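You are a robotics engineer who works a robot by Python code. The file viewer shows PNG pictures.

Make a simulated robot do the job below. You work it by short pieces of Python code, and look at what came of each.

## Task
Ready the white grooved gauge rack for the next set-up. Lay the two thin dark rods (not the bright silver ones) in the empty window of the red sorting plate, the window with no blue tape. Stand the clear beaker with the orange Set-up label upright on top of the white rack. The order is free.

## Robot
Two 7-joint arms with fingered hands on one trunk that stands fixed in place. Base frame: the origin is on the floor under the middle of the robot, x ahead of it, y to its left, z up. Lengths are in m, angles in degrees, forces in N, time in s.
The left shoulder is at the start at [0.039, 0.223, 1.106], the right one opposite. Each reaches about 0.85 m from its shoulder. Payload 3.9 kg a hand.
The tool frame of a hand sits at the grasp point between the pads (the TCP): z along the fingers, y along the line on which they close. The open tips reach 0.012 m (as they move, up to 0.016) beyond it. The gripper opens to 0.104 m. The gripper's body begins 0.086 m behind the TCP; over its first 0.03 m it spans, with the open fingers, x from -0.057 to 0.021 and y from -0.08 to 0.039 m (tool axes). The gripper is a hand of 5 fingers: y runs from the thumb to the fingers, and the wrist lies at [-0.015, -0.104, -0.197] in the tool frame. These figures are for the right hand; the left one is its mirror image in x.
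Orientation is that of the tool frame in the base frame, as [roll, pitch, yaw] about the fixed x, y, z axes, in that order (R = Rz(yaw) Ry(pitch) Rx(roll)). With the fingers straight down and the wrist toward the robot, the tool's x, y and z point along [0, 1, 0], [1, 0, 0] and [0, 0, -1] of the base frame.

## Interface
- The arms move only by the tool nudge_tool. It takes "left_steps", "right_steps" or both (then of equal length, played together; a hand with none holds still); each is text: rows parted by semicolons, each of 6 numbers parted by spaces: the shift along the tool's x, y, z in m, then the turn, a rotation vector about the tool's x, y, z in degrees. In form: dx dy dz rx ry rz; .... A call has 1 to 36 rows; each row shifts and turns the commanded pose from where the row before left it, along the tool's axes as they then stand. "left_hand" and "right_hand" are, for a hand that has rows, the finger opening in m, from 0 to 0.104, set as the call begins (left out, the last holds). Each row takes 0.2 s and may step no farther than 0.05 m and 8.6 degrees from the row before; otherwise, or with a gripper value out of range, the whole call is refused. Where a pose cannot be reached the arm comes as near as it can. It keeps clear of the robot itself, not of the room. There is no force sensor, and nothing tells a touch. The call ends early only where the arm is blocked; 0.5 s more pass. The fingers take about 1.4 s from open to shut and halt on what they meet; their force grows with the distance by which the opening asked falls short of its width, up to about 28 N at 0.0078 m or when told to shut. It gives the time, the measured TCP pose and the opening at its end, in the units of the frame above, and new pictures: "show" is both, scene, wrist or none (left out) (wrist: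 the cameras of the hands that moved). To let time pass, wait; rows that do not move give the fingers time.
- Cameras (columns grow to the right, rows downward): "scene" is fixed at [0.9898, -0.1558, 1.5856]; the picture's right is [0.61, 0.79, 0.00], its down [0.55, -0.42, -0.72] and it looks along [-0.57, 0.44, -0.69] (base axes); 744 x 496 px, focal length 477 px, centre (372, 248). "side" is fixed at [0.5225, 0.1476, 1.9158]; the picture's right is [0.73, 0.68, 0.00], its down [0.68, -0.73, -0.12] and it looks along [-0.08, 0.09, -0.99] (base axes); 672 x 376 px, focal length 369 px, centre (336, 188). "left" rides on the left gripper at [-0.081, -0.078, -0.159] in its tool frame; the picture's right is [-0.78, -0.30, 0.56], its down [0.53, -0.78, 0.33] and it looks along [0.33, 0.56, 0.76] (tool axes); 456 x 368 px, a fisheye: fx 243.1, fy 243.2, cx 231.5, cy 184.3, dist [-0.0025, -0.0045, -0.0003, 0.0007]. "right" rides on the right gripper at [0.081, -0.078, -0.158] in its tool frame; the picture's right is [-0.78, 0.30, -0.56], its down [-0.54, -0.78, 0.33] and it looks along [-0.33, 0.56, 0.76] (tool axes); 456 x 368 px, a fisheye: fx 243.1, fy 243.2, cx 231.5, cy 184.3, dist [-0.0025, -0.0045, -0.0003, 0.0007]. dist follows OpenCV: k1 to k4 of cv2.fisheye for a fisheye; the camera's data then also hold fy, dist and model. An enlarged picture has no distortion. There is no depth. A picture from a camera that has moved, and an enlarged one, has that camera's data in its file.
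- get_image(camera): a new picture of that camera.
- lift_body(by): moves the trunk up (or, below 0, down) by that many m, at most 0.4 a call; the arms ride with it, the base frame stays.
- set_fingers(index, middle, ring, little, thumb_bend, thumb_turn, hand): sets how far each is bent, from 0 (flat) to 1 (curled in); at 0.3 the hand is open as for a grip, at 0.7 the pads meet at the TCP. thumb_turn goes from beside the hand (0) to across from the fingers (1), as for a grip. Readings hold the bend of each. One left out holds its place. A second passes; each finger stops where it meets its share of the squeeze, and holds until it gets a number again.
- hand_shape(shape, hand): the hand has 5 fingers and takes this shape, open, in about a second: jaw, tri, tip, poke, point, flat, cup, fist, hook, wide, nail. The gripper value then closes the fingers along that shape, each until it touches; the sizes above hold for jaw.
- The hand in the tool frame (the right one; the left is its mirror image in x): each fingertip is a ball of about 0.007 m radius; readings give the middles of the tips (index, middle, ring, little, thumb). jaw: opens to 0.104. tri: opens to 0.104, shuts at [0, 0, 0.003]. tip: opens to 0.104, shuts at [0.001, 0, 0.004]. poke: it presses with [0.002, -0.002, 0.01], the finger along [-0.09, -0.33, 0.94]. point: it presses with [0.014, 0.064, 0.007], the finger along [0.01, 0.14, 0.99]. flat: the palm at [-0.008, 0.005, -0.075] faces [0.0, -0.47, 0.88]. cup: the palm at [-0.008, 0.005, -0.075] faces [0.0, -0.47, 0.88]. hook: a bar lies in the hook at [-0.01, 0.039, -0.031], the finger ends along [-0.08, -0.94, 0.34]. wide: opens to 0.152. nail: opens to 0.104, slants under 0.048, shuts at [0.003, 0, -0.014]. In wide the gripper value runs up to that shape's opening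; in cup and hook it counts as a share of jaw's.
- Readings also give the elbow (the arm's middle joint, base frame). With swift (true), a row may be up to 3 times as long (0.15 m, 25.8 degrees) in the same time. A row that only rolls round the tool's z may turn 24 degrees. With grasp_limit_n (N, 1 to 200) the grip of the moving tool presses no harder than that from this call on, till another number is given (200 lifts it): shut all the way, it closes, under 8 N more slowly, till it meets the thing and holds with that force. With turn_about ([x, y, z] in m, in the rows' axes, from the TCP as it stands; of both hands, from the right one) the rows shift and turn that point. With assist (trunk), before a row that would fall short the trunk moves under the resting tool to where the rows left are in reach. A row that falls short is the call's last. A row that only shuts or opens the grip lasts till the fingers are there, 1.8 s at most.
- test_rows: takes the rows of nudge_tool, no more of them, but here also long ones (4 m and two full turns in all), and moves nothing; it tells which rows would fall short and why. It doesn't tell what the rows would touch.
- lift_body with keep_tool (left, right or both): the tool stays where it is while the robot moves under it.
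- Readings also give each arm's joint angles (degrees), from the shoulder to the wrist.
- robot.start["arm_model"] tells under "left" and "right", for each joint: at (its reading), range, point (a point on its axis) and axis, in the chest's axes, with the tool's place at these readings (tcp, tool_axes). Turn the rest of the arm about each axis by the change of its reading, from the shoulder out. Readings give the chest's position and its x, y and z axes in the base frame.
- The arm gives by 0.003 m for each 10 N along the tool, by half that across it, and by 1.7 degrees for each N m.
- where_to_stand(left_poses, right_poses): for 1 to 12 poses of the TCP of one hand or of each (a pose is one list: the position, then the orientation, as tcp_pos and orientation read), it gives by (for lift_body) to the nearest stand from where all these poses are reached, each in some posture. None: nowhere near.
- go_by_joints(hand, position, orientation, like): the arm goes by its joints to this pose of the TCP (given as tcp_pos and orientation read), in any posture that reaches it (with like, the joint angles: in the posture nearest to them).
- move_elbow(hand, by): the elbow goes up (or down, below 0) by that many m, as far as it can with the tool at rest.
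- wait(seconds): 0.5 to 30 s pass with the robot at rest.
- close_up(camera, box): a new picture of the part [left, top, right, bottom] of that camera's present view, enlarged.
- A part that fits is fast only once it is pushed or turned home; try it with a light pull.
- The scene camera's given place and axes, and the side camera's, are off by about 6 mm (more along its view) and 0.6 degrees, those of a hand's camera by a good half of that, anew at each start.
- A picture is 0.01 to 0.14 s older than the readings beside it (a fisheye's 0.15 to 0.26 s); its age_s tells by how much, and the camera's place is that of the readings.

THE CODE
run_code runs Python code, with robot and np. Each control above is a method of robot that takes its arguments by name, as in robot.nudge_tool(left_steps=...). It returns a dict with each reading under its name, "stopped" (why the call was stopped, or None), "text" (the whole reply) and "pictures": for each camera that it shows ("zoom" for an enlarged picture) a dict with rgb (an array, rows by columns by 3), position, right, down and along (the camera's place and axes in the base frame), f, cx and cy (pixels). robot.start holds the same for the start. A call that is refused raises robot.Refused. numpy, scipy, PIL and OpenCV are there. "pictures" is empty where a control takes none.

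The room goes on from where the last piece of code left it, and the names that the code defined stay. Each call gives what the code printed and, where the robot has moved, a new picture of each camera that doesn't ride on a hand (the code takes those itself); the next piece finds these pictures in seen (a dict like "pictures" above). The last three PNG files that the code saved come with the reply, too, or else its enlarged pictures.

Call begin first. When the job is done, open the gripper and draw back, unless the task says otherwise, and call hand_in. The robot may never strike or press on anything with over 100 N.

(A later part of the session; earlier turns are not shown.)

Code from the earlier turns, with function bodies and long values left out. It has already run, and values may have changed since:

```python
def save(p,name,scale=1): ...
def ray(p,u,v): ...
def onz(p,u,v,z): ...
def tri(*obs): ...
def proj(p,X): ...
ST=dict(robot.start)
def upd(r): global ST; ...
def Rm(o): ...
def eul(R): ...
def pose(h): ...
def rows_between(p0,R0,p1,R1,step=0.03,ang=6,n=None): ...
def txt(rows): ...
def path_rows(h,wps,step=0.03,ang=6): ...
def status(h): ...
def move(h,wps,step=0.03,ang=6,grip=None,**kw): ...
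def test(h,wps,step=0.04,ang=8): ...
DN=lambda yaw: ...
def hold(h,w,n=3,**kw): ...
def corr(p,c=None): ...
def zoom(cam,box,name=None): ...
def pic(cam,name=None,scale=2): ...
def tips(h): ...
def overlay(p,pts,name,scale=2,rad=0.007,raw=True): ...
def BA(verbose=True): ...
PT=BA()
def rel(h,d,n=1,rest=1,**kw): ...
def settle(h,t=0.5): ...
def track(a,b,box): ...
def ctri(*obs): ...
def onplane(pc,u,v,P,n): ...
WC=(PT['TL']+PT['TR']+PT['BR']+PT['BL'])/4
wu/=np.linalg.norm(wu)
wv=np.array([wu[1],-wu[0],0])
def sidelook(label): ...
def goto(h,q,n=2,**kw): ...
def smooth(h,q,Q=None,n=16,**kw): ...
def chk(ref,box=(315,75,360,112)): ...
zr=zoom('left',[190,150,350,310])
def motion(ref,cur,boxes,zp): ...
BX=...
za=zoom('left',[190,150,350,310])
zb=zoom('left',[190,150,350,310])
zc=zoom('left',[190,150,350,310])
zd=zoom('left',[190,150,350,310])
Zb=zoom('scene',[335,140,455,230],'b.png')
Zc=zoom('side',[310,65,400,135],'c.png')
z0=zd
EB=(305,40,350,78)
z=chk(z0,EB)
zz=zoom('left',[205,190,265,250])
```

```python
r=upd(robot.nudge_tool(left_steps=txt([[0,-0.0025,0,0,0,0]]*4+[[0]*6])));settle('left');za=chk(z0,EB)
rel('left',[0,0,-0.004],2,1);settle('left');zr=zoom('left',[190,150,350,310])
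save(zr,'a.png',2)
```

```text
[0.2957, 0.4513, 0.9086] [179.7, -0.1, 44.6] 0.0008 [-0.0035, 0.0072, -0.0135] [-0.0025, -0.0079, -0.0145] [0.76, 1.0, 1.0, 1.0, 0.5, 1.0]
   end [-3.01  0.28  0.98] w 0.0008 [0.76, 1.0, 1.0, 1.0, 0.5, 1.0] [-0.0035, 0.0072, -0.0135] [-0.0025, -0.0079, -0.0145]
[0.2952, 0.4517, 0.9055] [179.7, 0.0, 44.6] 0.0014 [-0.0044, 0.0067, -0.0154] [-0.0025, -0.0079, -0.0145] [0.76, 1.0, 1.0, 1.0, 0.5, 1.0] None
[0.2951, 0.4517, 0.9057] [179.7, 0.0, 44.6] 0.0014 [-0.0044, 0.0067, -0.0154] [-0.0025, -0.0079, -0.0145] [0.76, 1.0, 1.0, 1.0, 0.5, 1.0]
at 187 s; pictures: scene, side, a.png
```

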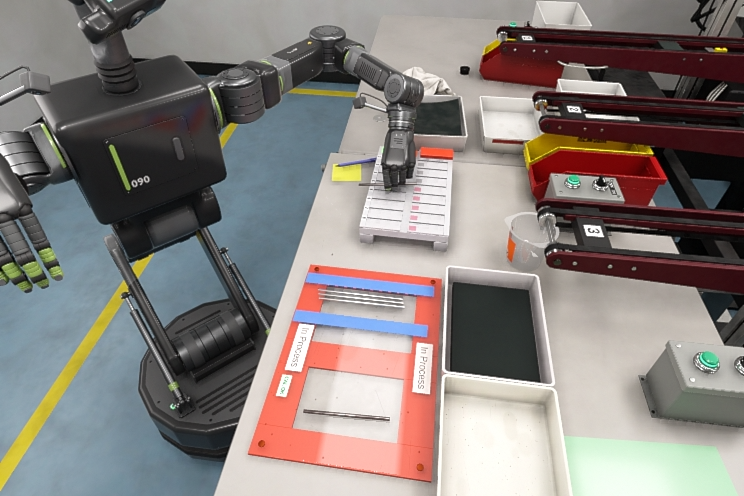

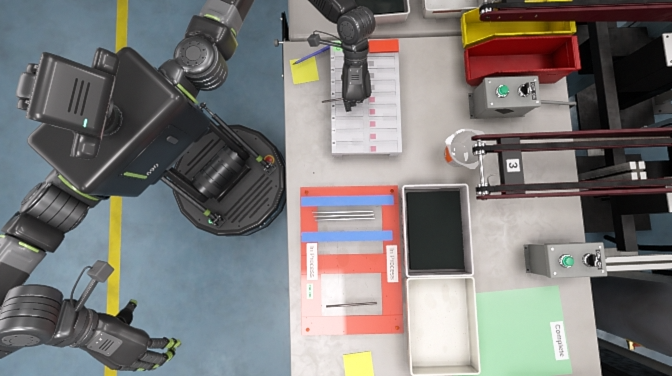

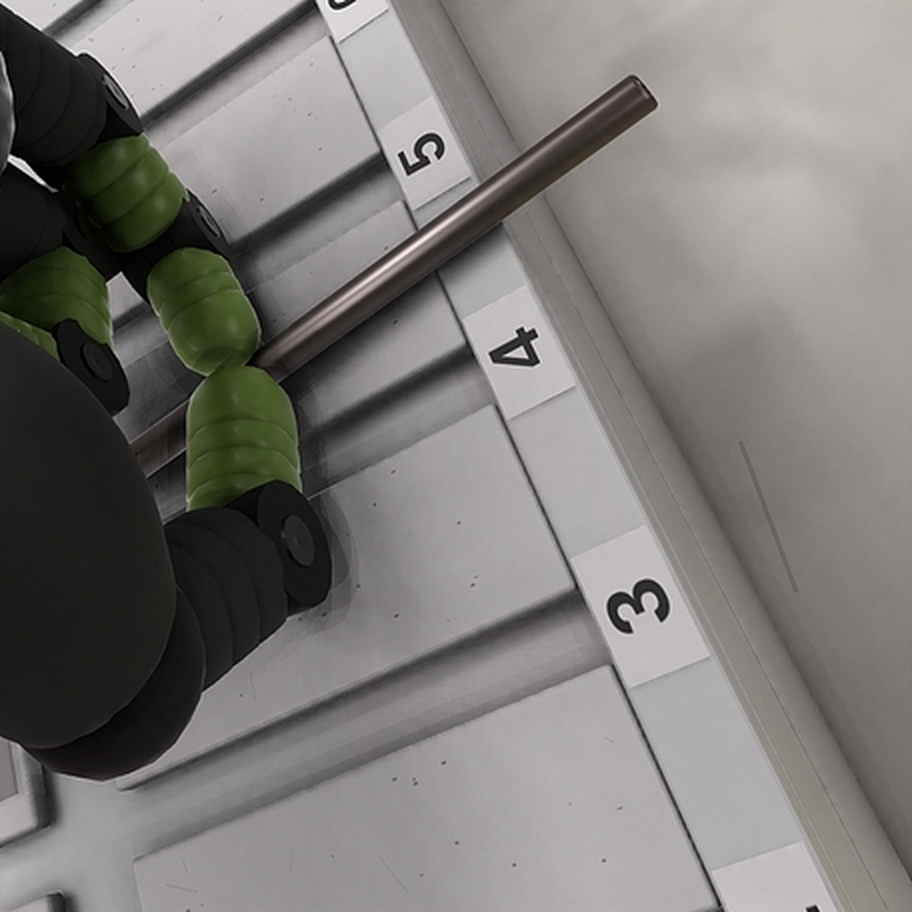

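```python
BX2=[(280,285,338,325),(190,55,235,95),(238,155,280,192),(190,378,230,400),(215,250,245,275),(355,215,405,300)]
for i in range(3):
    rel('left',[0,0,-0.0017],1,1);settle('left');z=zoom('left',[190,150,350,310])
    print('   ',motion(zr,z,BX2[:5],0.9085))
za=z
hold('left',0.011,3);settle('left',1.0);zb=zoom('left',[190,150,350,310]);print('   ',motion(zr,zb,BX2[:5],0.9085))
save(np.hstack([za['rgb'],zb['rgb']]),'a.png',1.5)
```

```text
[0.2966, 0.4512, 0.9032] [179.7, 0.0, 44.6] 0.001 [-0.004, 0.0067, -0.0148] [-0.0025, -0.0079, -0.0145] [0.76, 1.0, 1.0, 1.0, 0.5, 1.0] None
[0.2966, 0.4512, 0.9033] [179.7, 0.0, 44.6] 0.001 [-0.004, 0.0067, -0.0148] [-0.0025, -0.0079, -0.0145] [0.76, 1.0, 1.0, 1.0, 0.5, 1.0]
    (array([ 0.9 , -0.54, -1.6 ]), array([ 0.03,  0.01, -0.01]), 4)
[0.2967, 0.4512, 0.903] [179.7, -0.1, 44.6] 0.0011 [-0.004, 0.0067, -0.0148] [-0.0025, -0.0079, -0.0145] [0.76, 1.0, 1.0, 1.0, 0.5, 1.0] None
[0.2967, 0.4512, 0.903] [179.7, -0.1, 44.6] 0.0011 [-0.004, 0.0067, -0.0148] [-0.0025, -0.0079, -0.0145] [0.76, 1.0, 1.0, 1.0, 0.5, 1.0]
    (array([ 1.16, -0.6 , -2.03]), array([-0.07, -0.01, -0.02]), 4)
[0.2968, 0.4512, 0.9027] [179.7, -0.1, 44.7] 0.0017 [-0.0046, 0.0071, -0.0151] [-0.0025, -0.0079, -0.0145] [0.76, 1.0, 1.0, 1.0, 0.5, 1.0] None
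[0.2974, 0.4503, 0.9023] [179.7, -0.1, 44.7] 0.0018 [-0.0046, 0.0071, -0.0151] [-0.0025, -0.0079, -0.0145] [0.76, 1.0, 1.0, 1.0, 0.5, 1.0]
    (array([ 1.19, -0.62, -2.35]), array([-0.04, -0.  ,  0.03]), 4)
left [0.2977, 0.45, 0.9019] [179.6, -0.1, 44.6] w 0.0119 J [95.3, 112.6, -91.2, 116.0, 116.8, -61.9, -49.3] elb [-0.068, 0.5303, 1.1058] stop None t 192.0
[[-0.0034, 0.0124, -0.0147], [0.009, -0.0044, -0.0502], [0.0251, -0.0069, -0.0582], [0.0358, -0.008, -0.0638], [-0.0034, -0.0131, -0.0166]] [0.74, 0.95, 0.96, 0.98, 0.5, 1.0]
[0.2971, 0.4504, 0.9023] [179.6, -0.1, 44.6] 0.0129 [-0.0027, 0.0125, -0.0132] [-0.0032, -0.0145, -0.015] [0.74, 0.93, 0.95, 0.96, 0.5, 1.0]
    (array([ 0.88, -0.43, -2.74]), array([-0.04,  0.05,  0.03]), 4)
at 193 s; pictures: scene, side, a.png
```

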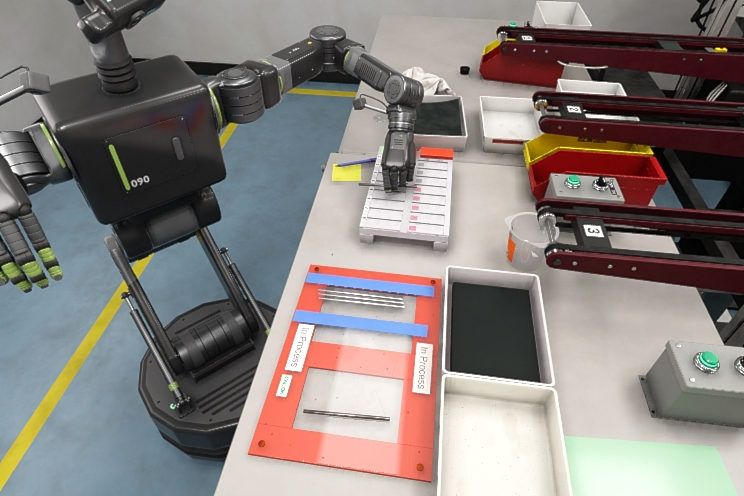

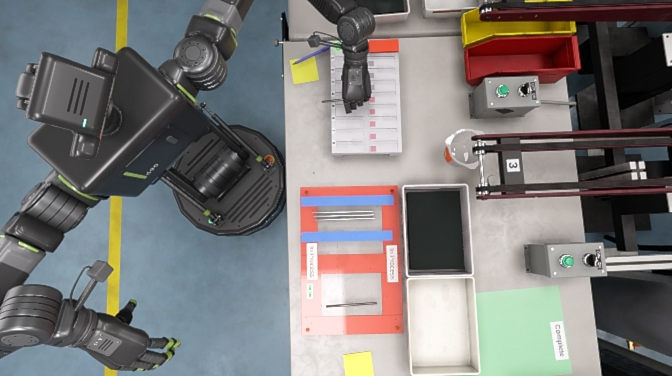

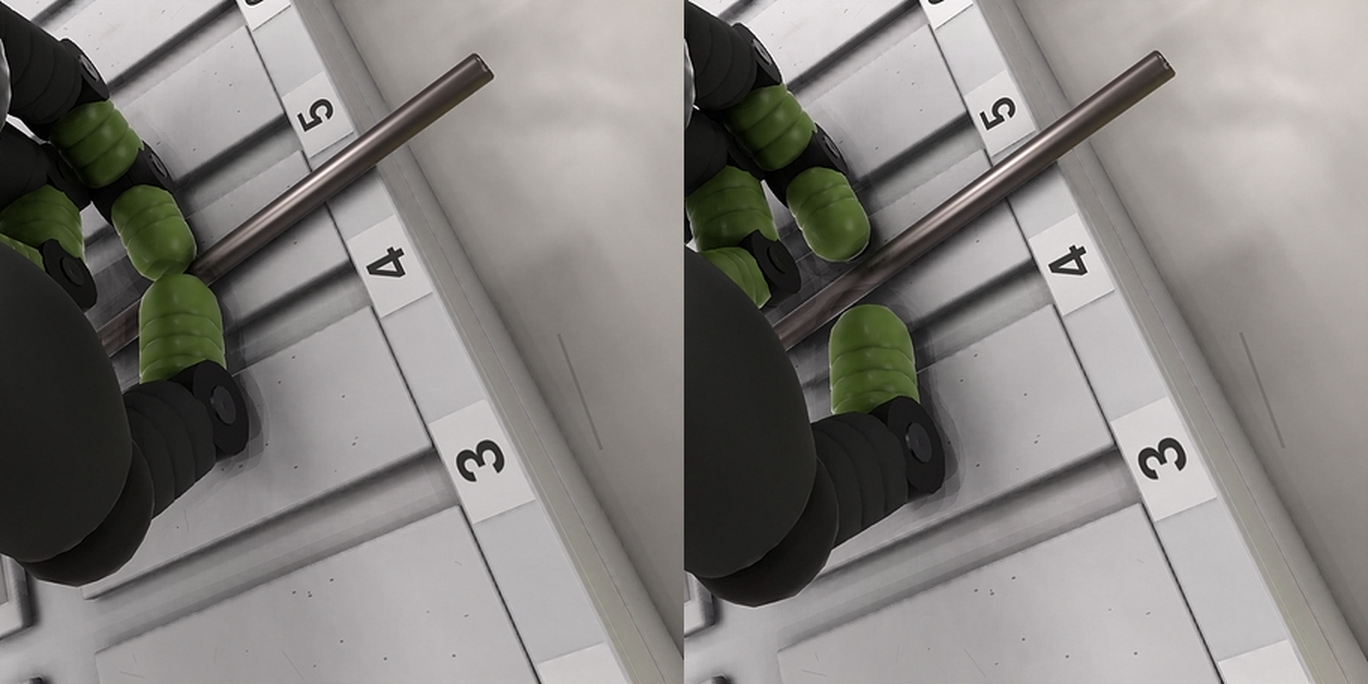

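```python
hold('left',0.0,3,grasp_limit_n=5);settle('left',1.0);za=zoom('left',[190,150,350,310])
hold('left',0.0,3,grasp_limit_n=11);settle('left',2.0);zb=zoom('left',[190,150,350,310])
rel('left',[0,0,0.002],1,1);settle('left',1.0)
rel('left',[0,0,0.008],1,1);settle('left',1.0);zc=zoom('left',[190,150,350,310])
settle('left',5.0);zd=zoom('left',[190,150,350,310])
save(np.vstack([np.hstack([za['rgb'],zb['rgb']]),np.hstack([zc['rgb'],zd['rgb']])]),'a.png',1.4)
Zb=zoom('scene',[335,140,455,230],'b.png');Zc=zoom('side',[310,65,400,135],'c.png')
```

```text
left [0.2977, 0.4501, 0.9034] [179.6, -0.1, 44.6] w 0.0047 J [95.3, 112.6, -91.2, 116.0, 116.8, -61.9, -49.3] elb [-0.068, 0.5303, 1.1058] stop None t 194.1
[[-0.0043, 0.0066, -0.0144], [0.0086, -0.004, -0.05], [0.0247, -0.0075, -0.0584], [0.0354, -0.008, -0.0641], [-0.0018, -0.0096, -0.0158]] [0.76, 0.95, 0.97, 0.98, 1.0, 1.0]
[0.2977, 0.4502, 0.9034] [179.6, -0.1, 44.6] 0.0041 [-0.0041, 0.0056, -0.0146] [-0.0018, -0.0096, -0.0158] [0.76, 1.0, 1.0, 1.0, 1.0, 1.0]
left [0.2977, 0.4502, 0.9036] [179.6, -0.1, 44.6] w 0.0028 J [95.3, 112.6, -91.2, 116.0, 116.8, -61.9, -49.4] elb [-0.068, 0.5303, 1.1058] stop None t 195.9
[[-0.0041, 0.0056, -0.0146], [0.0073, -0.0028, -0.0578], [0.0256, -0.0039, -0.0651], [0.0365, -0.0067, -0.0702], [-0.0034, -0.0107, -0.0163]] [0.76, 1.0, 1.0, 1.0, 1.0, 1.0]
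[0.2977, 0.4502, 0.9036] [179.6, -0.1, 44.6] 0.0028 [-0.0041, 0.0056, -0.0146] [-0.0034, -0.0107, -0.0163] [0.76, 1.0, 1.0, 1.0, 1.0, 1.0]
[0.296, 0.451, 0.9032] [179.8, -0.1, 44.7] 0.0024 [-0.0041, 0.0056, -0.0146] [-0.0034, -0.0107, -0.0163] [0.76, 1.0, 1.0, 1.0, 1.0, 1.0] None
[0.2961, 0.4509, 0.9033] [179.7, -0.2, 44.6] 0.0023 [-0.0041, 0.0056, -0.0146] [-0.0034, -0.0107, -0.0163] [0.76, 1.0, 1.0, 1.0, 0.5, 1.0]
[0.2966, 0.4502, 0.9094] [179.7, -0.2, 44.6] 0.0019 [-0.0042, 0.006, -0.0143] [-0.0034, -0.0107, -0.0163] [0.76, 1.0, 1.0, 1.0, 1.0, 1.0] None
[0.2965, 0.4503, 0.9093] [179.7, -0.2, 44.6] 0.0019 [-0.0042, 0.006, -0.0143] [-0.0034, -0.0107, -0.0163] [0.76, 1.0, 1.0, 1.0, 1.0, 1.0]
[0.2965, 0.4502, 0.9093] [179.7, -0.2, 44.6] 0.0008 [-0.005, 0.0055, -0.0139] [-0.004, -0.0103, -0.015] [0.76, 1.0, 1.0, 1.0, 0.5, 1.0]
at 206 s; pictures: scene, side, a.png, b.png, c.png
```

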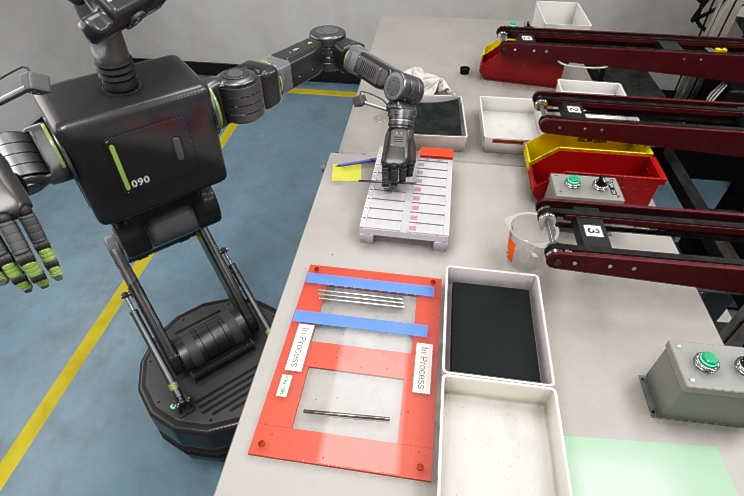

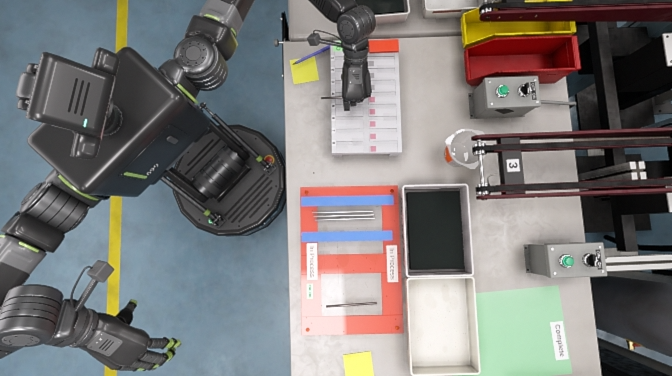

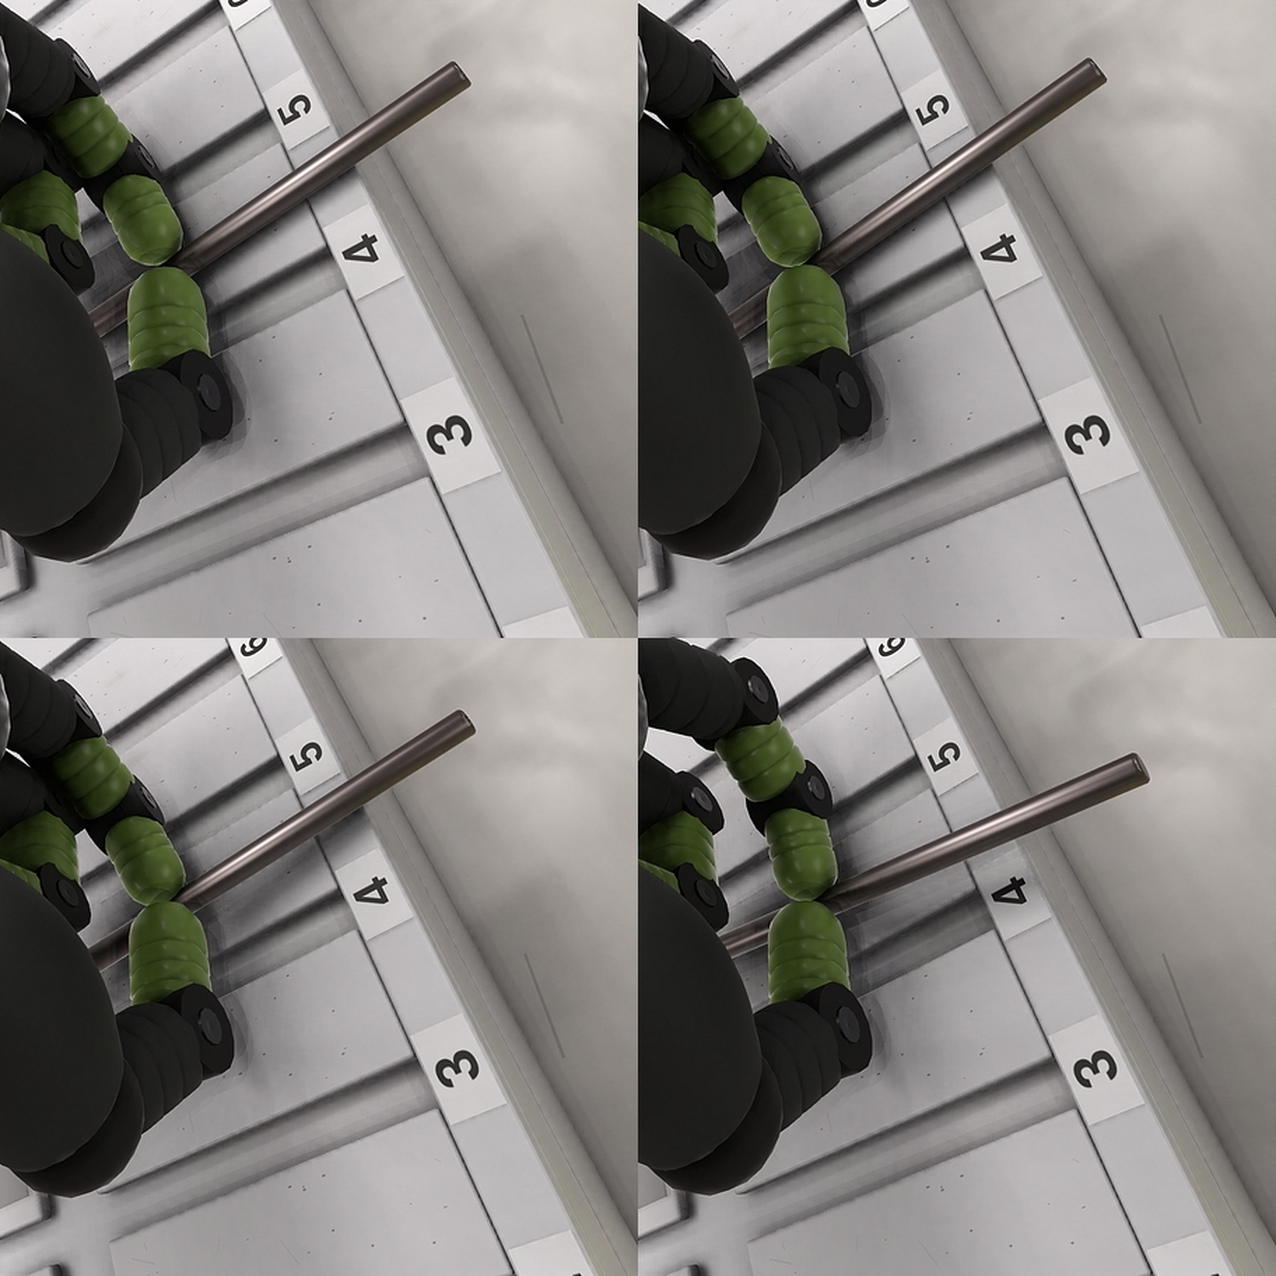

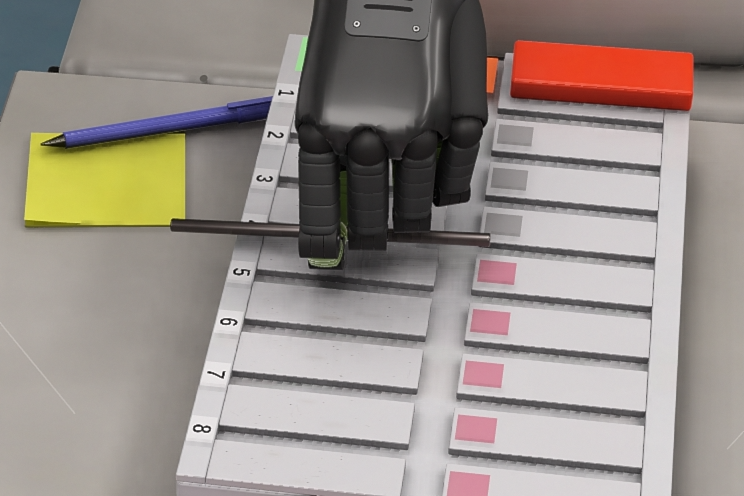

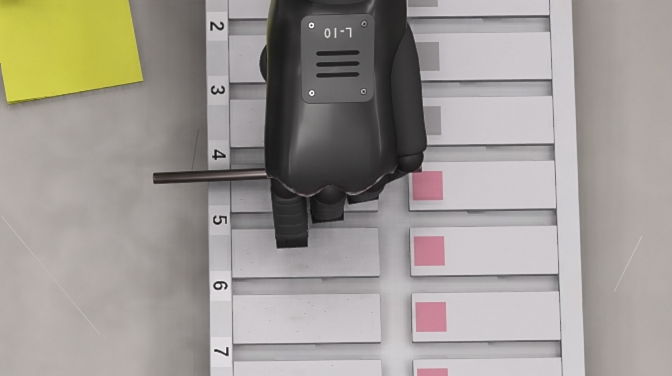

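```python
z0=zd;EB=(330,75,375,112)
rel('left',[0,0,0.005],1,1);settle('left',6.0);z=chk(z0,EB)
for k in range(3):
    r=upd(robot.nudge_tool(left_steps=txt([[0,0.007,0,0,0,0],[0,-0.014,0,0,0,0],[0,0.014,0,0,0,0],[0,-0.014,0,0,0,0],[0,0.007,0,0,0,0],[0]*6])));settle('left');z=chk(z0,EB)
settle('left',6.0);z=chk(z0,EB)
save(z,'a.png',2)
Zb=zoom('scene',[335,140,455,230],'b.png');Zc=zoom('side',[310,65,400,135],'c.png')
```

```text
[0.2972, 0.4503, 0.9172] [179.7, -0.2, 44.6] 0.001 [-0.0042, 0.0044, -0.0135] [-0.0038, -0.0101, -0.0156] [0.76, 1.0, 1.0, 1.0, 0.5, 1.0] None
[0.2972, 0.4503, 0.9169] [179.7, -0.2, 44.6] 0.0007 [-0.0042, 0.0044, -0.0135] [-0.0027, -0.0099, -0.0168] [0.76, 1.0, 1.0, 1.0, 0.5, 1.0]
   end [-14.15 -13.17   0.82] w 0.0007 [0.76, 1.0, 1.0, 1.0, 0.5, 1.0] [-0.0042, 0.0044, -0.0135] [-0.0027, -0.0099, -0.0168]
[0.2944, 0.4503, 0.9154] [179.7, -0.2, 44.6] 0.0007 [-0.0042, 0.0044, -0.0135] [-0.0027, -0.0099, -0.0168] [0.76, 1.0, 1.0, 1.0, 0.5, 1.0]
   end [-14.09 -12.99   0.82] w 0.0007 [0.76, 1.0, 1.0, 1.0, 0.5, 1.0] [-0.0042, 0.0044, -0.0135] [-0.0027, -0.0099, -0.0168]
[0.2961, 0.4499, 0.9139] [179.7, -0.2, 44.6] 0.0 [-0.0099, 0.0046, -0.0137] [-0.0026, -0.0089, -0.0149] [0.76, 1.0, 1.0, 1.0, 0.5, 1.0]
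   end [-18.94 -51.02   0.79] w 0.0 [0.76, 1.0, 1.0, 1.0, 0.5, 1.0] [-0.0099, 0.0046, -0.0137] [-0.0026, -0.0089, -0.0149]
[0.2955, 0.4505, 0.9133] [179.7, -0.2, 44.6] 0.0 [-0.0075, 0.0057, -0.0149] [-0.0036, -0.0107, -0.0146] [0.76, 1.0, 1.0, 1.0, 0.5, 1.0]
   end [3.5  8.68 0.97] w 0.0 [0.76, 1.0, 1.0, 1.0, 0.5, 1.0] [-0.0075, 0.0057, -0.0149] [-0.0036, -0.0107, -0.0146]
[0.2957, 0.4507, 0.9134] [179.7, -0.2, 44.6] 0.0 [-0.0075, 0.0057, -0.0149] [-0.0036, -0.0107, -0.0146] [0.76, 1.0, 1.0, 1.0, 0.5, 1.0]
   end [3.5  8.69 0.97] w 0.0 [0.76, 1.0, 1.0, 1.0, 0.5, 1.0] [-0.0075, 0.0057, -0.0149] [-0.0036, -0.0107, -0.0146]
at 225 s; pictures: scene, side, a.png, b.png, c.png
```

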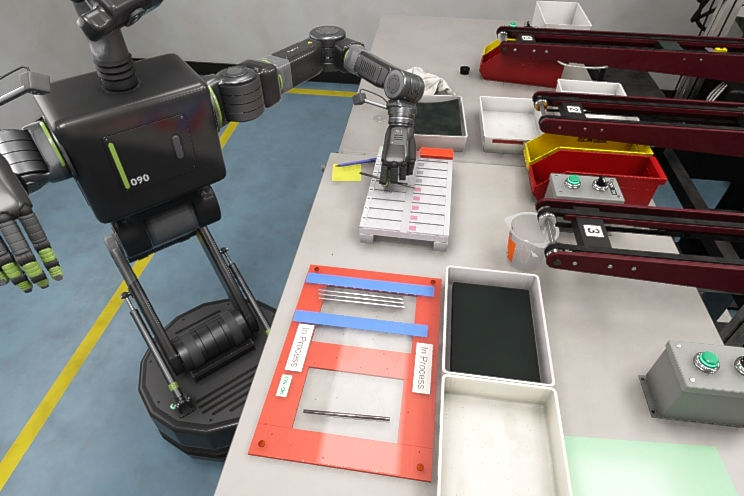

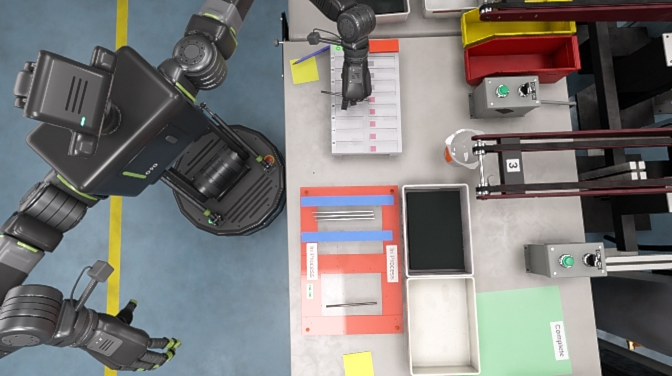

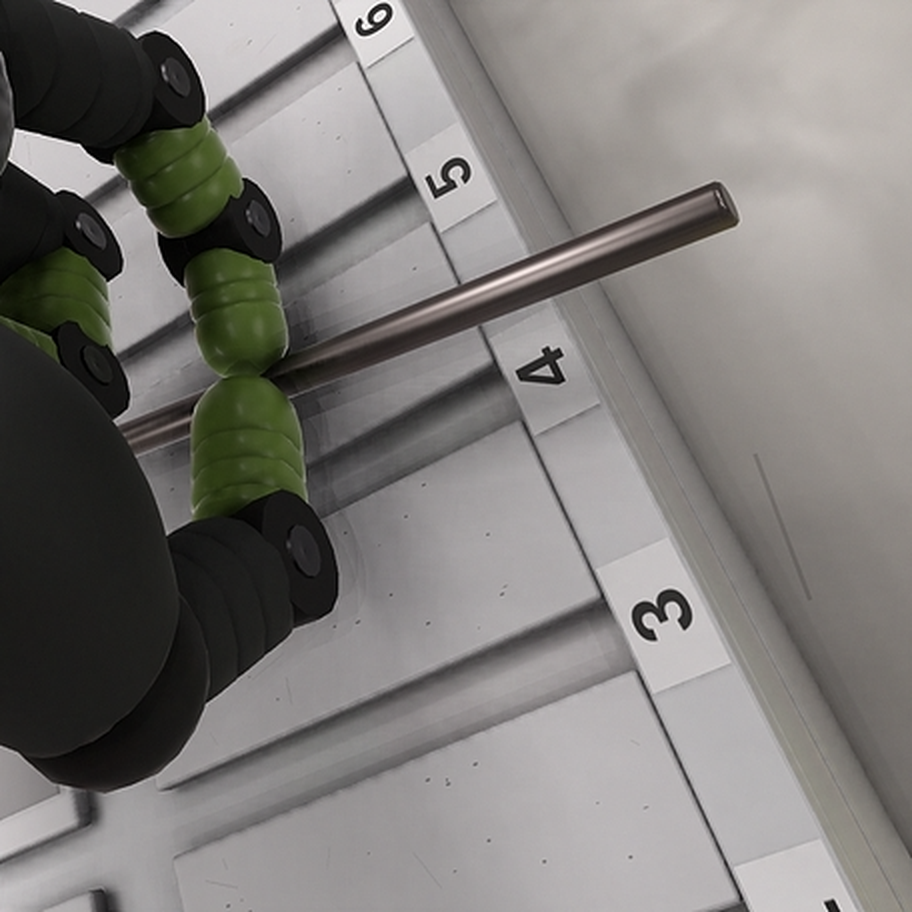

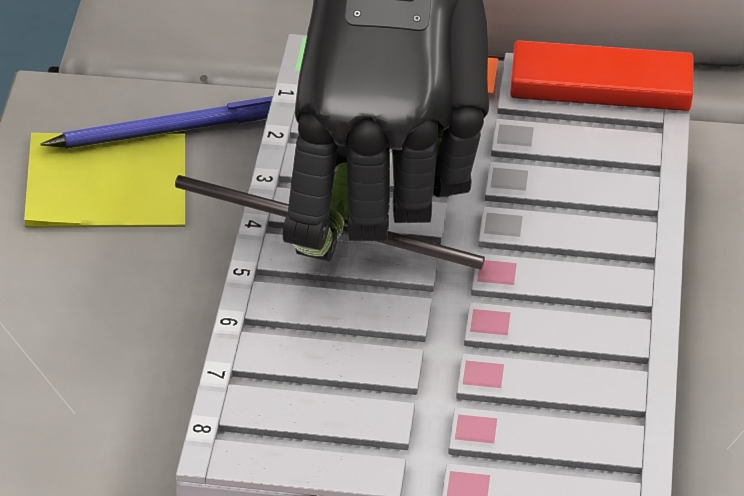

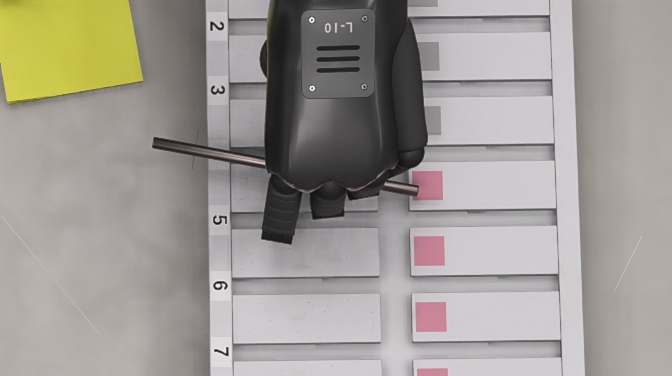

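```python
eo=ctri((Zb,178,181),(Zc,154,143),(z,727/2,204/2));ei=ctri((Zb,483,264),(Zc,418,191));print(eo,ei)
p,R=pose('left');eo_t=R.T@(eo[0]-p);ei_t=R.T@(ei[0]-p);print(eo_t,ei_t)
z0=z;EB=(335,84,378,122)
rel('left',[0,0,0.004],1,1);settle('left',1.0);z=chk(z0,EB)
for k in range(4):
    r=upd(robot.nudge_tool(left_steps=txt([[0,0.007,0,0,0,0],[0,-0.014,0,0,0,0],[0,0.014,0,0,0,0],[0,-0.014,0,0,0,0],[0,0.007,0,0,0,0],[0]*6])));settle('left');z=chk(z0,EB)
settle('left',6.0);z=chk(z0,EB)
save(z,'a.png',2)
```

```text
(array([0.2311, 0.4096, 0.9299]), [0.0001, 0.0003, 0.0002]) (array([0.3465, 0.4872, 0.9176]), [0.0002, 0.0002])
[-0.07479732 -0.01600684 -0.01684524] [ 0.06181379  0.00970115 -0.00393351]
[0.2963, 0.4519, 0.9186] [179.7, -0.2, 44.6] 0.0 [-0.0075, 0.0057, -0.0149] [-0.0036, -0.0107, -0.0146] [0.76, 1.0, 1.0, 1.0, 0.5, 1.0] None
[0.2964, 0.4518, 0.9184] [179.7, -0.2, 44.6] 0.0 [-0.0075, 0.0057, -0.0149] [-0.0036, -0.0107, -0.0146] [0.76, 1.0, 1.0, 1.0, 0.5, 1.0]
   end [0.01 0.01 1.  ] w 0.0 [0.76, 1.0, 1.0, 1.0, 0.5, 1.0] [-0.0075, 0.0057, -0.0149] [-0.0036, -0.0107, -0.0146]
[0.2951, 0.45, 0.9206] [179.7, -0.2, 44.6] 0.0 [-0.0075, 0.0057, -0.0149] [-0.0036, -0.0107, -0.0146] [0.76, 1.0, 1.0, 1.0, 0.5, 1.0]
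   end [0.07 0.09 1.  ] w 0.0 [0.76, 1.0, 1.0, 1.0, 0.5, 1.0] [-0.0075, 0.0057, -0.0149] [-0.0036, -0.0107, -0.0146]
[0.2963, 0.4507, 0.9207] [179.7, -0.2, 44.6] 0.0 [-0.0075, 0.0057, -0.0149] [-0.0036, -0.0107, -0.0146] [0.76, 1.0, 1.0, 1.0, 0.5, 1.0]
   end [0.11 0.16 0.99] w 0.0 [0.76, 1.0, 1.0, 1.0, 0.5, 1.0] [-0.0075, 0.0057, -0.0149] [-0.0036, -0.0107, -0.0146]
[0.297, 0.4502, 0.9198] [179.7, -0.2, 44.6] 0.0 [-0.0075, 0.0057, -0.0149] [-0.0036, -0.0107, -0.0146] [0.76, 1.0, 1.0, 1.0, 0.5, 1.0]
   end [0.15 0.24 0.99] w 0.0 [0.76, 1.0, 1.0, 1.0, 0.5, 1.0] [-0.0075, 0.0057, -0.0149] [-0.0036, -0.0107, -0.0146]
[0.296, 0.4521, 0.9184] [179.7, -0.2, 44.6] 0.0 [-0.0079, 0.0055, -0.0135] [-0.0036, -0.0107, -0.0146] [0.76, 1.0, 1.0, 1.0, 0.5, 1.0]
   end [0.19 0.33 0.99] w 0.0 [0.76, 1.0, 1.0, 1.0, 0.5, 1.0] [-0.0079, 0.0055, -0.0135] [-0.0036, -0.0107, -0.0146]
[0.296, 0.4521, 0.9184] [179.7, -0.2, 44.6] 0.0 [-0.0079, 0.0055, -0.0135] [-0.0036, -0.0107, -0.0146] [0.76, 1.0, 1.0, 1.0, 0.5, 1.0]
   end [0.19 0.33 0.99] w 0.0 [0.76, 1.0, 1.0, 1.0, 0.5, 1.0] [-0.0079, 0.0055, -0.0135] [-0.0036, -0.0107, -0.0146]
at 241 s; pictures: scene, side, a.png
```

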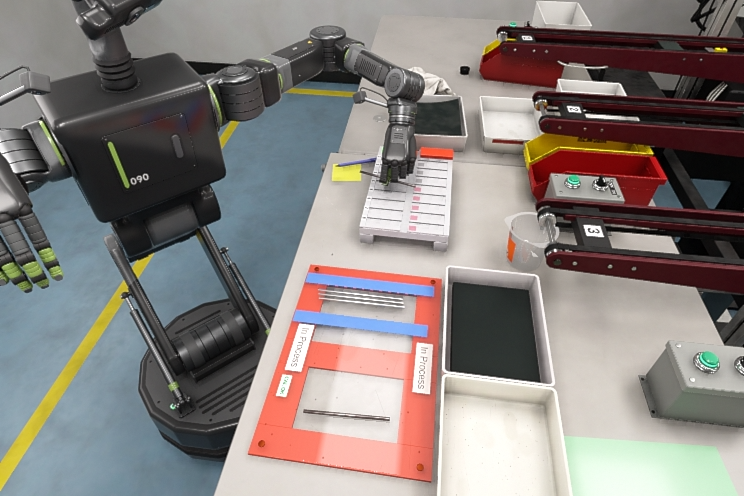

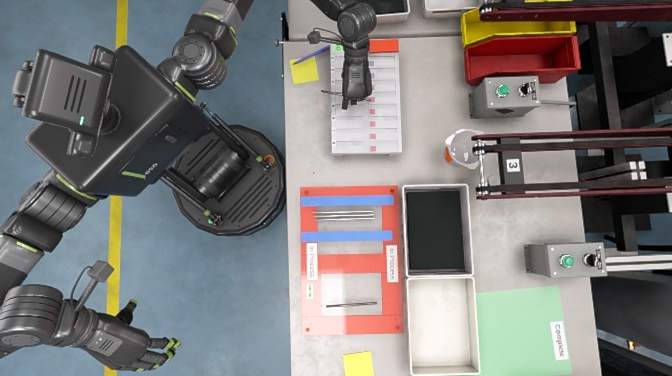

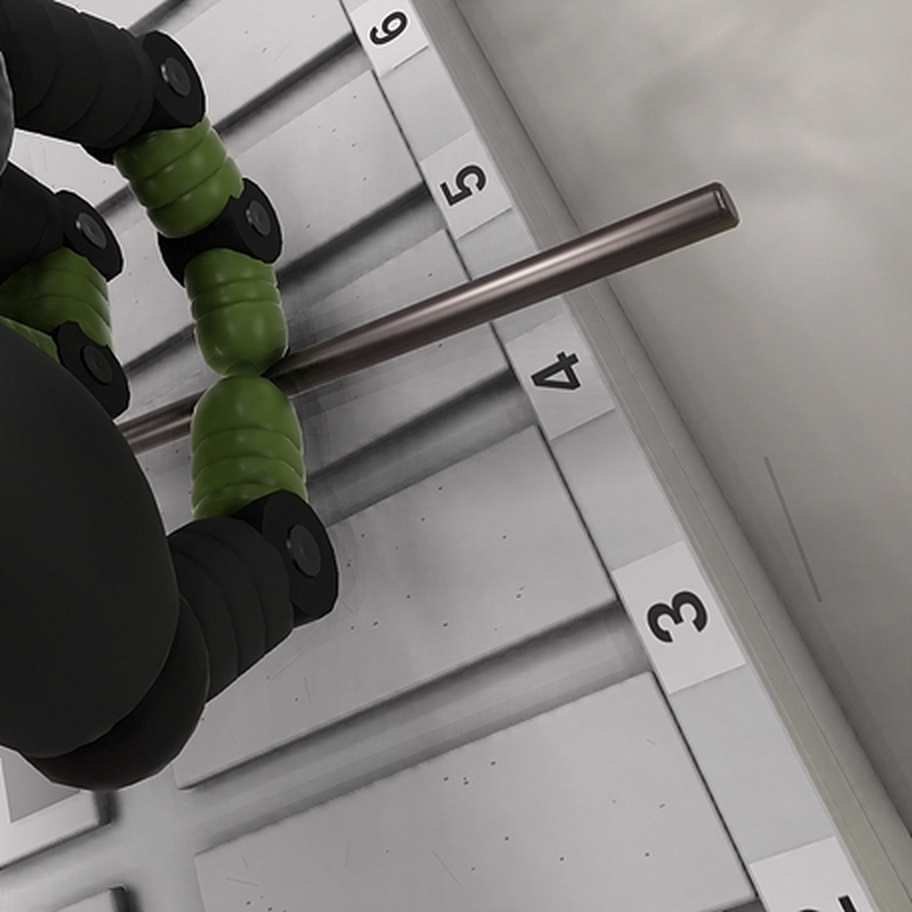

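```python
Zw=zoom('scene',[280,340,430,460]);Zw2=zoom('side',[300,255,410,340])
uv=lambda X:(round(float(X@wu),4),round(float(X@wv),4),round(float(X[2]),4))
UV=lambda u,v,z:u*wu+v*wv+np.array([0,0,z])
print('B',uv(onz(corr(Zw),160,294,0.871)),uv(onz(corr(Zw),516,327,0.871)),'window',[uv(PT[k]) for k in('TL','TR','BR','BL')])
d=ei_t-eo_t;d/=np.linalg.norm(d);mid_t=(eo_t+ei_t)/2
yy=np.array([0,1.,0]);yy-=d*(yy@d);yy/=np.linalg.norm(yy)
Rt=np.array([wu,wv,[0,0,-1]]).T@np.array([d,yy,np.cross(d,yy)]);print(eul(Rt),Rt@mid_t)
off=Rt@mid_t;uW=WC@wu;vW=WC@wv
def tcp_for(v,z): 
    q=UV(uW,v,0)-off;q[2]=z;return q
test('left',[(tcp_for(-0.08,0.921),Rt),(tcp_for(0.09,0.921),Rt),(tcp_for(0.15,0.888),Rt),(tcp_for(vW-0.026,0.886),Rt),(tcp_for(vW-0.026,0.86),Rt)],step=0.025)
def okay(z):
    e=track(z0,z,EB);return ST['left_bend'][4]<0.7 and np.hypot(e[0],e[1])<3
smooth('left',tcp_for(-0.09,0.921),Rt,n=10);settle('left');z=chk(z0,EB)
if okay(z):
    smooth('left',tcp_for(0.0,0.921),Rt,n=12);settle('left');z=chk(z0,EB)
save(z,'a.png',2)
```

```text
B (0.456, 0.4506, 0.871) (0.5957, 0.4429, 0.871) window [(0.442, 0.3629, 0.8615), (0.6101, 0.3632, 0.8632), (0.6118, 0.476, 0.8606), (0.4431, 0.4763, 0.8605)]
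[180.          -5.3992394   53.97351837] [-0.00692607 -0.00416314  0.00973244]
24 every row is in reach
left fingertips at the last pose, as now bent (base frame): [[0.658, 0.068, 0.872], [0.658, 0.082, 0.917], [0.666, 0.096, 0.927], [0.673, 0.105, 0.933], [0.648, 0.079, 0.873]]
left [0.3268, 0.4291, 0.9218] [-180.0, -5.2, 54.0] w 0.0 J [94.6, 110.1, -87.7, 123.3, 102.7, -55.6, -28.1] elb [-0.054, 0.5411, 1.1139] stop None t 243.1
[0.3268, 0.4289, 0.9218] [-180.0, -5.2, 53.8] 0.0 [-0.0079, 0.0055, -0.0135] [-0.0036, -0.0107, -0.0146] [0.76, 1.0, 1.0, 1.0, 0.5, 1.0]
   end [-0.11  0.6   0.96] w 0.0 [0.76, 1.0, 1.0, 1.0, 0.5, 1.0] [-0.0079, 0.0055, -0.0135] [-0.0036, -0.0107, -0.0146]
left [0.3899, 0.3662, 0.9209] [-180.0, -5.2, 53.8] w 0.0 J [92.0, 95.0, -85.2, 123.4, 91.6, -53.8, -9.5] elb [0.0266, 0.5495, 1.1124] stop None t 247.0
[0.3899, 0.3663, 0.9209] [180.0, -5.1, 54.1] 0.0 [-0.0079, 0.0055, -0.0135] [-0.0036, -0.0107, -0.0146] [0.76, 1.0, 1.0, 1.0, 0.5, 1.0]
   end [-0.06  0.72  0.96] w 0.0 [0.76, 1.0, 1.0, 1.0, 0.5, 1.0] [-0.0079, 0.0055, -0.0135] [-0.0036, -0.0107, -0.0146]
at 247 s; pictures: scene, side, a.png
```

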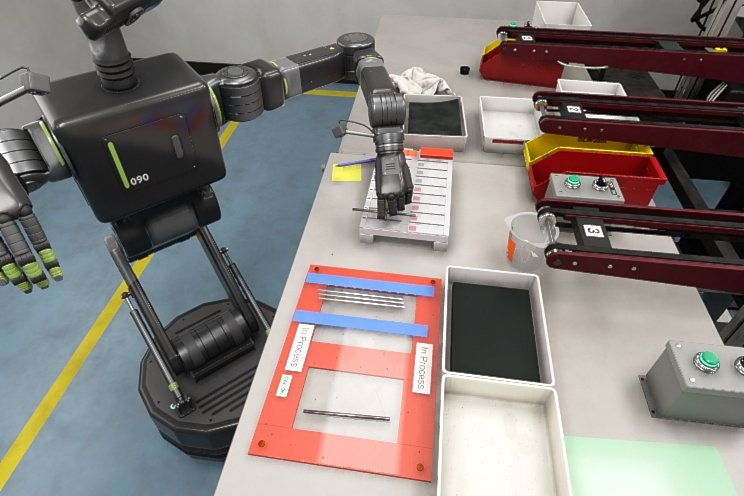

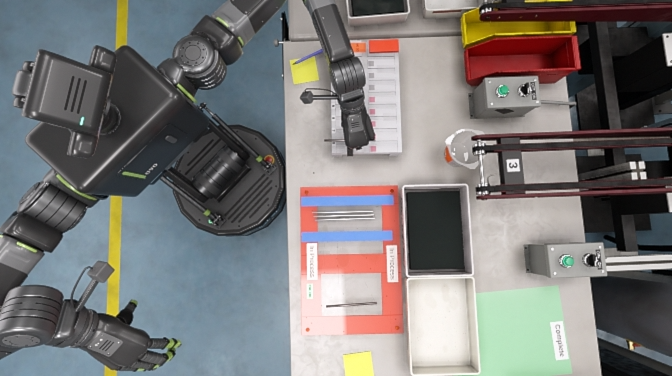

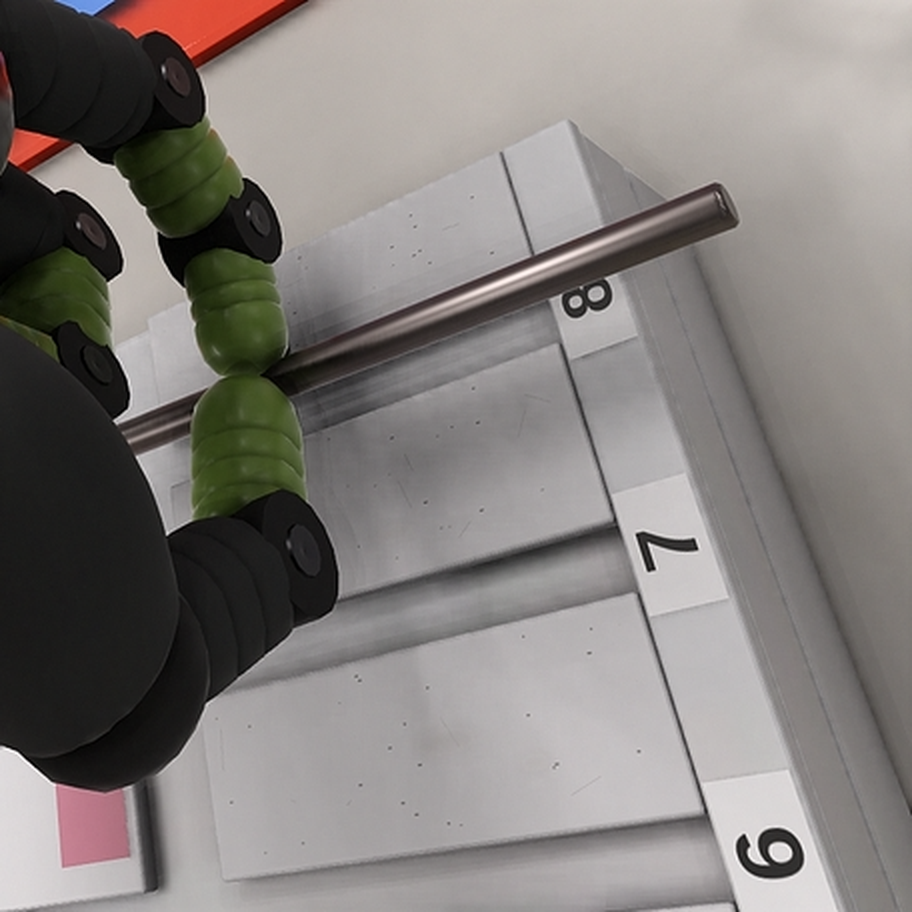

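```python
smooth('left',tcp_for(0.085,0.917),Rt,n=11)
smooth('left',tcp_for(0.125,0.887),Rt,n=8);settle('left');z=chk(z0,EB)
if okay(z):
    smooth('left',tcp_for(0.29,0.886),Rt,n=19);settle('left');z=chk(z0,EB)
    if okay(z):
        smooth('left',tcp_for(vW-0.025,0.882),Rt,n=13);settle('left');z=chk(z0,EB)
save(z,'a.png',2)
Zb=zoom('scene',[280,340,430,460],'b.png');Zc=zoom('side',[300,255,410,340],'c.png')
```

```text
left [0.4512, 0.3044, 0.916] [-179.9, -5.6, 54.1] w 0.0 J [90.6, 79.1, -84.1, 119.3, 81.3, -55.1, 4.8] elb [0.1188, 0.54, 1.1088] stop None t 250.0
left [0.4728, 0.2753, 0.8869] [-179.9, -5.5, 54.1] w 0.0 J [91.1, 72.3, -89.7, 116.4, 75.1, -51.5, 10.8] elb [0.1537, 0.5291, 1.1013] stop None t 251.8
[0.4727, 0.2754, 0.887] [-179.9, -5.6, 54.1] 0.0 [-0.0079, 0.0055, -0.0135] [-0.0036, -0.0107, -0.0146] [0.76, 1.0, 1.0, 1.0, 0.5, 1.0]
   end [0.15 0.58 0.92] w 0.0 [0.76, 1.0, 1.0, 1.0, 0.5, 1.0] [-0.0079, 0.0055, -0.0135] [-0.0036, -0.0107, -0.0146]
left [0.5883, 0.1541, 0.8858] [-179.9, -5.6, 54.1] w 0.0 J [90.6, 42.6, -88.4, 92.3, 70.9, -54.3, 17.1] elb [0.2924, 0.4323, 1.0964] stop None t 257.1
[0.5883, 0.1542, 0.8859] [-179.9, -5.6, 54.1] 0.0 [-0.0079, 0.0055, -0.0135] [-0.0036, -0.0107, -0.0146] [0.76, 1.0, 1.0, 1.0, 0.5, 1.0]
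   end [ 60.73 -52.39   0.77] w 0.0 [0.76, 1.0, 1.0, 1.0, 0.5, 1.0] [-0.0079, 0.0055, -0.0135] [-0.0036, -0.0107, -0.0146]
at 258 s; pictures: scene, side, a.png, b.png, c.png
```

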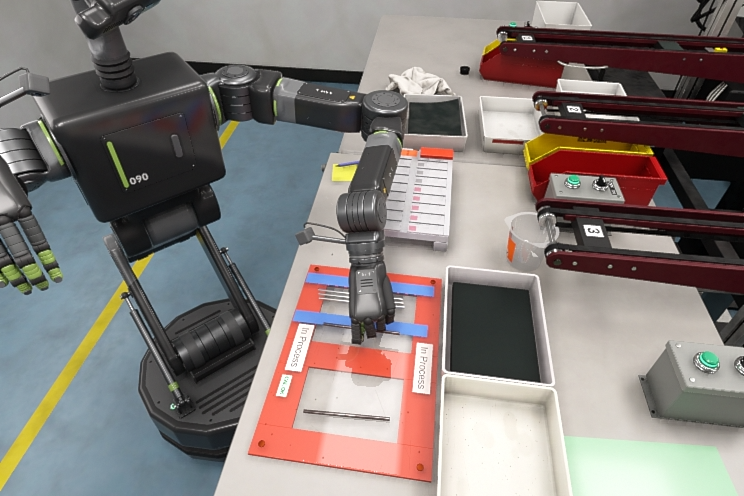

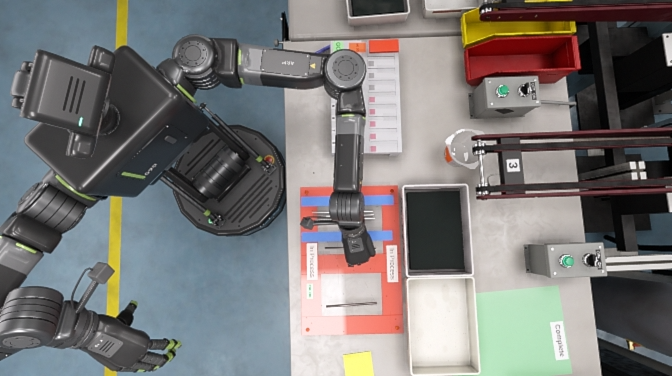

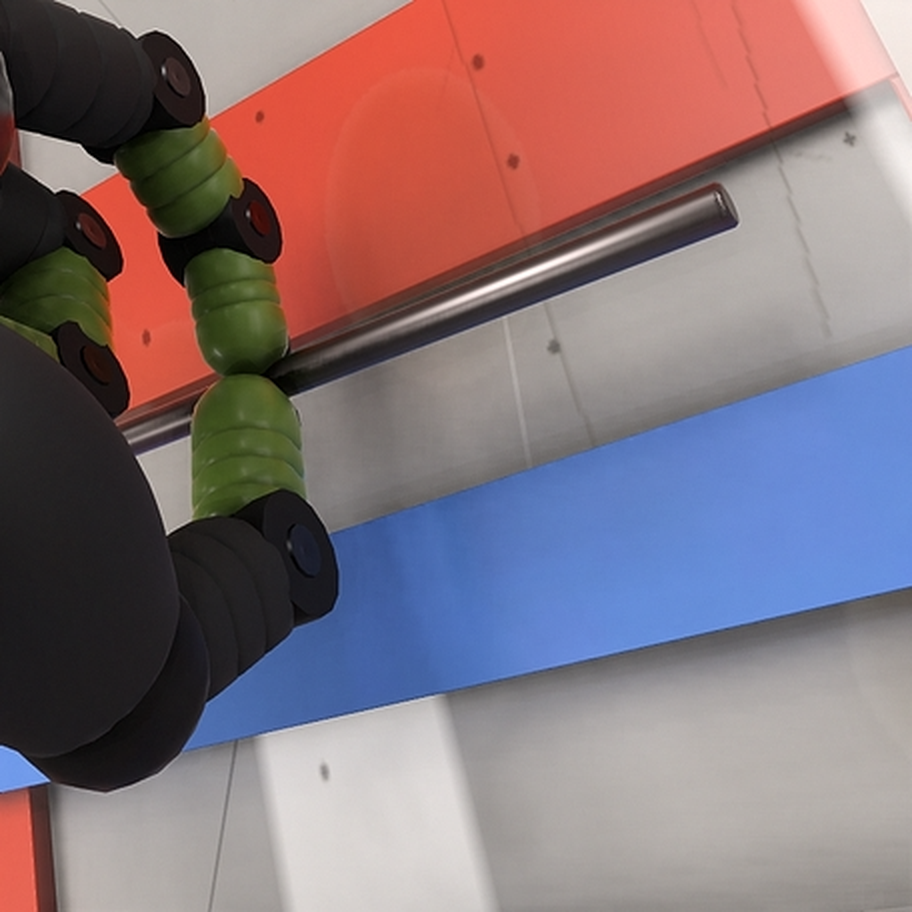

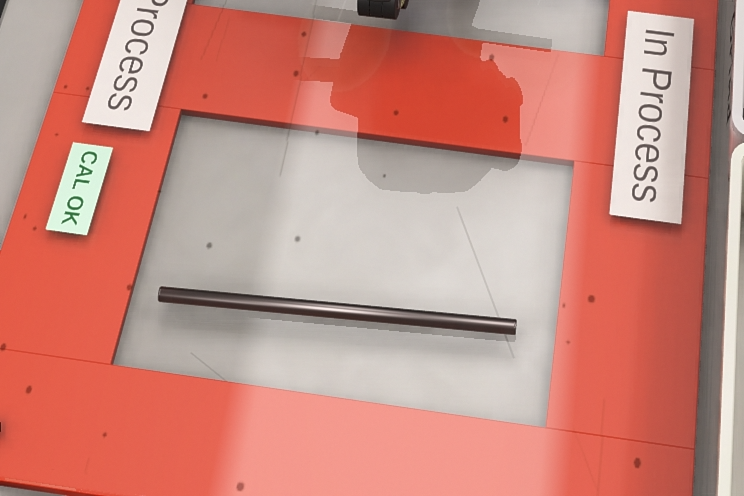

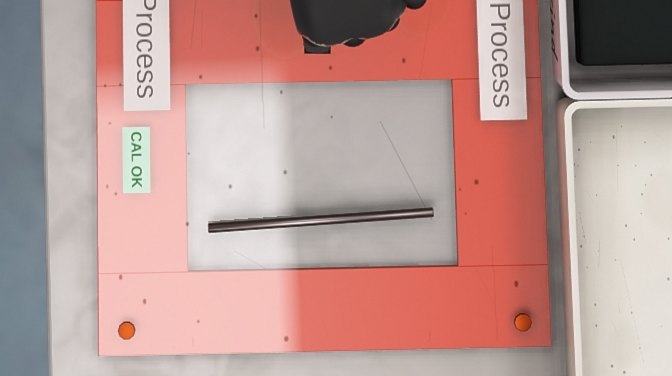

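```python
smooth('left',tcp_for(vW-0.025,0.882),Rt,n=13);settle('left');z=chk(z0,EB)
smooth('left',tcp_for(vW-0.025,0.867),Rt,n=5);settle('left');zr=chk(z0,EB)
save(zr,'a.png',2)
Zb=zoom('scene',[280,340,430,460],'b.png');Zc=zoom('side',[300,255,410,340],'c.png')
```

```text
left [0.6612, 0.0792, 0.8818] [179.9, -5.5, 53.5] w 0.0 J [91.2, 24.1, -88.1, 69.0, 74.5, -52.8, 10.6] elb [0.3421, 0.3366, 1.0904] stop None t 260.5
[0.6611, 0.0791, 0.8814] [179.8, -5.0, 53.5] 0.0 [-0.0079, 0.0055, -0.0135] [-0.0036, -0.0107, -0.0146] [0.76, 1.0, 1.0, 1.0, 0.5, 1.0]
   end [0.19 0.42 0.96] w 0.0 [0.76, 1.0, 1.0, 1.0, 0.5, 1.0] [-0.0079, 0.0055, -0.0135] [-0.0036, -0.0107, -0.0146]
left [0.6604, 0.079, 0.8673] [-180.0, -5.5, 54.0] w 0.0 J [90.0, 23.9, -88.5, 68.7, 73.2, -51.8, 11.5] elb [0.3437, 0.3391, 1.0817] stop None t 262.3
[0.6604, 0.0791, 0.8674] [-180.0, -5.5, 54.0] 0.0 [-0.0079, 0.0055, -0.0135] [-0.0036, -0.0107, -0.0146] [0.76, 1.0, 1.0, 1.0, 0.5, 1.0]
   end [0.19 0.42 0.96] w 0.0 [0.76, 1.0, 1.0, 1.0, 0.5, 1.0] [-0.0079, 0.0055, -0.0135] [-0.0036, -0.0107, -0.0146]
at 263 s; pictures: scene, side, a.png, b.png, c.png
```

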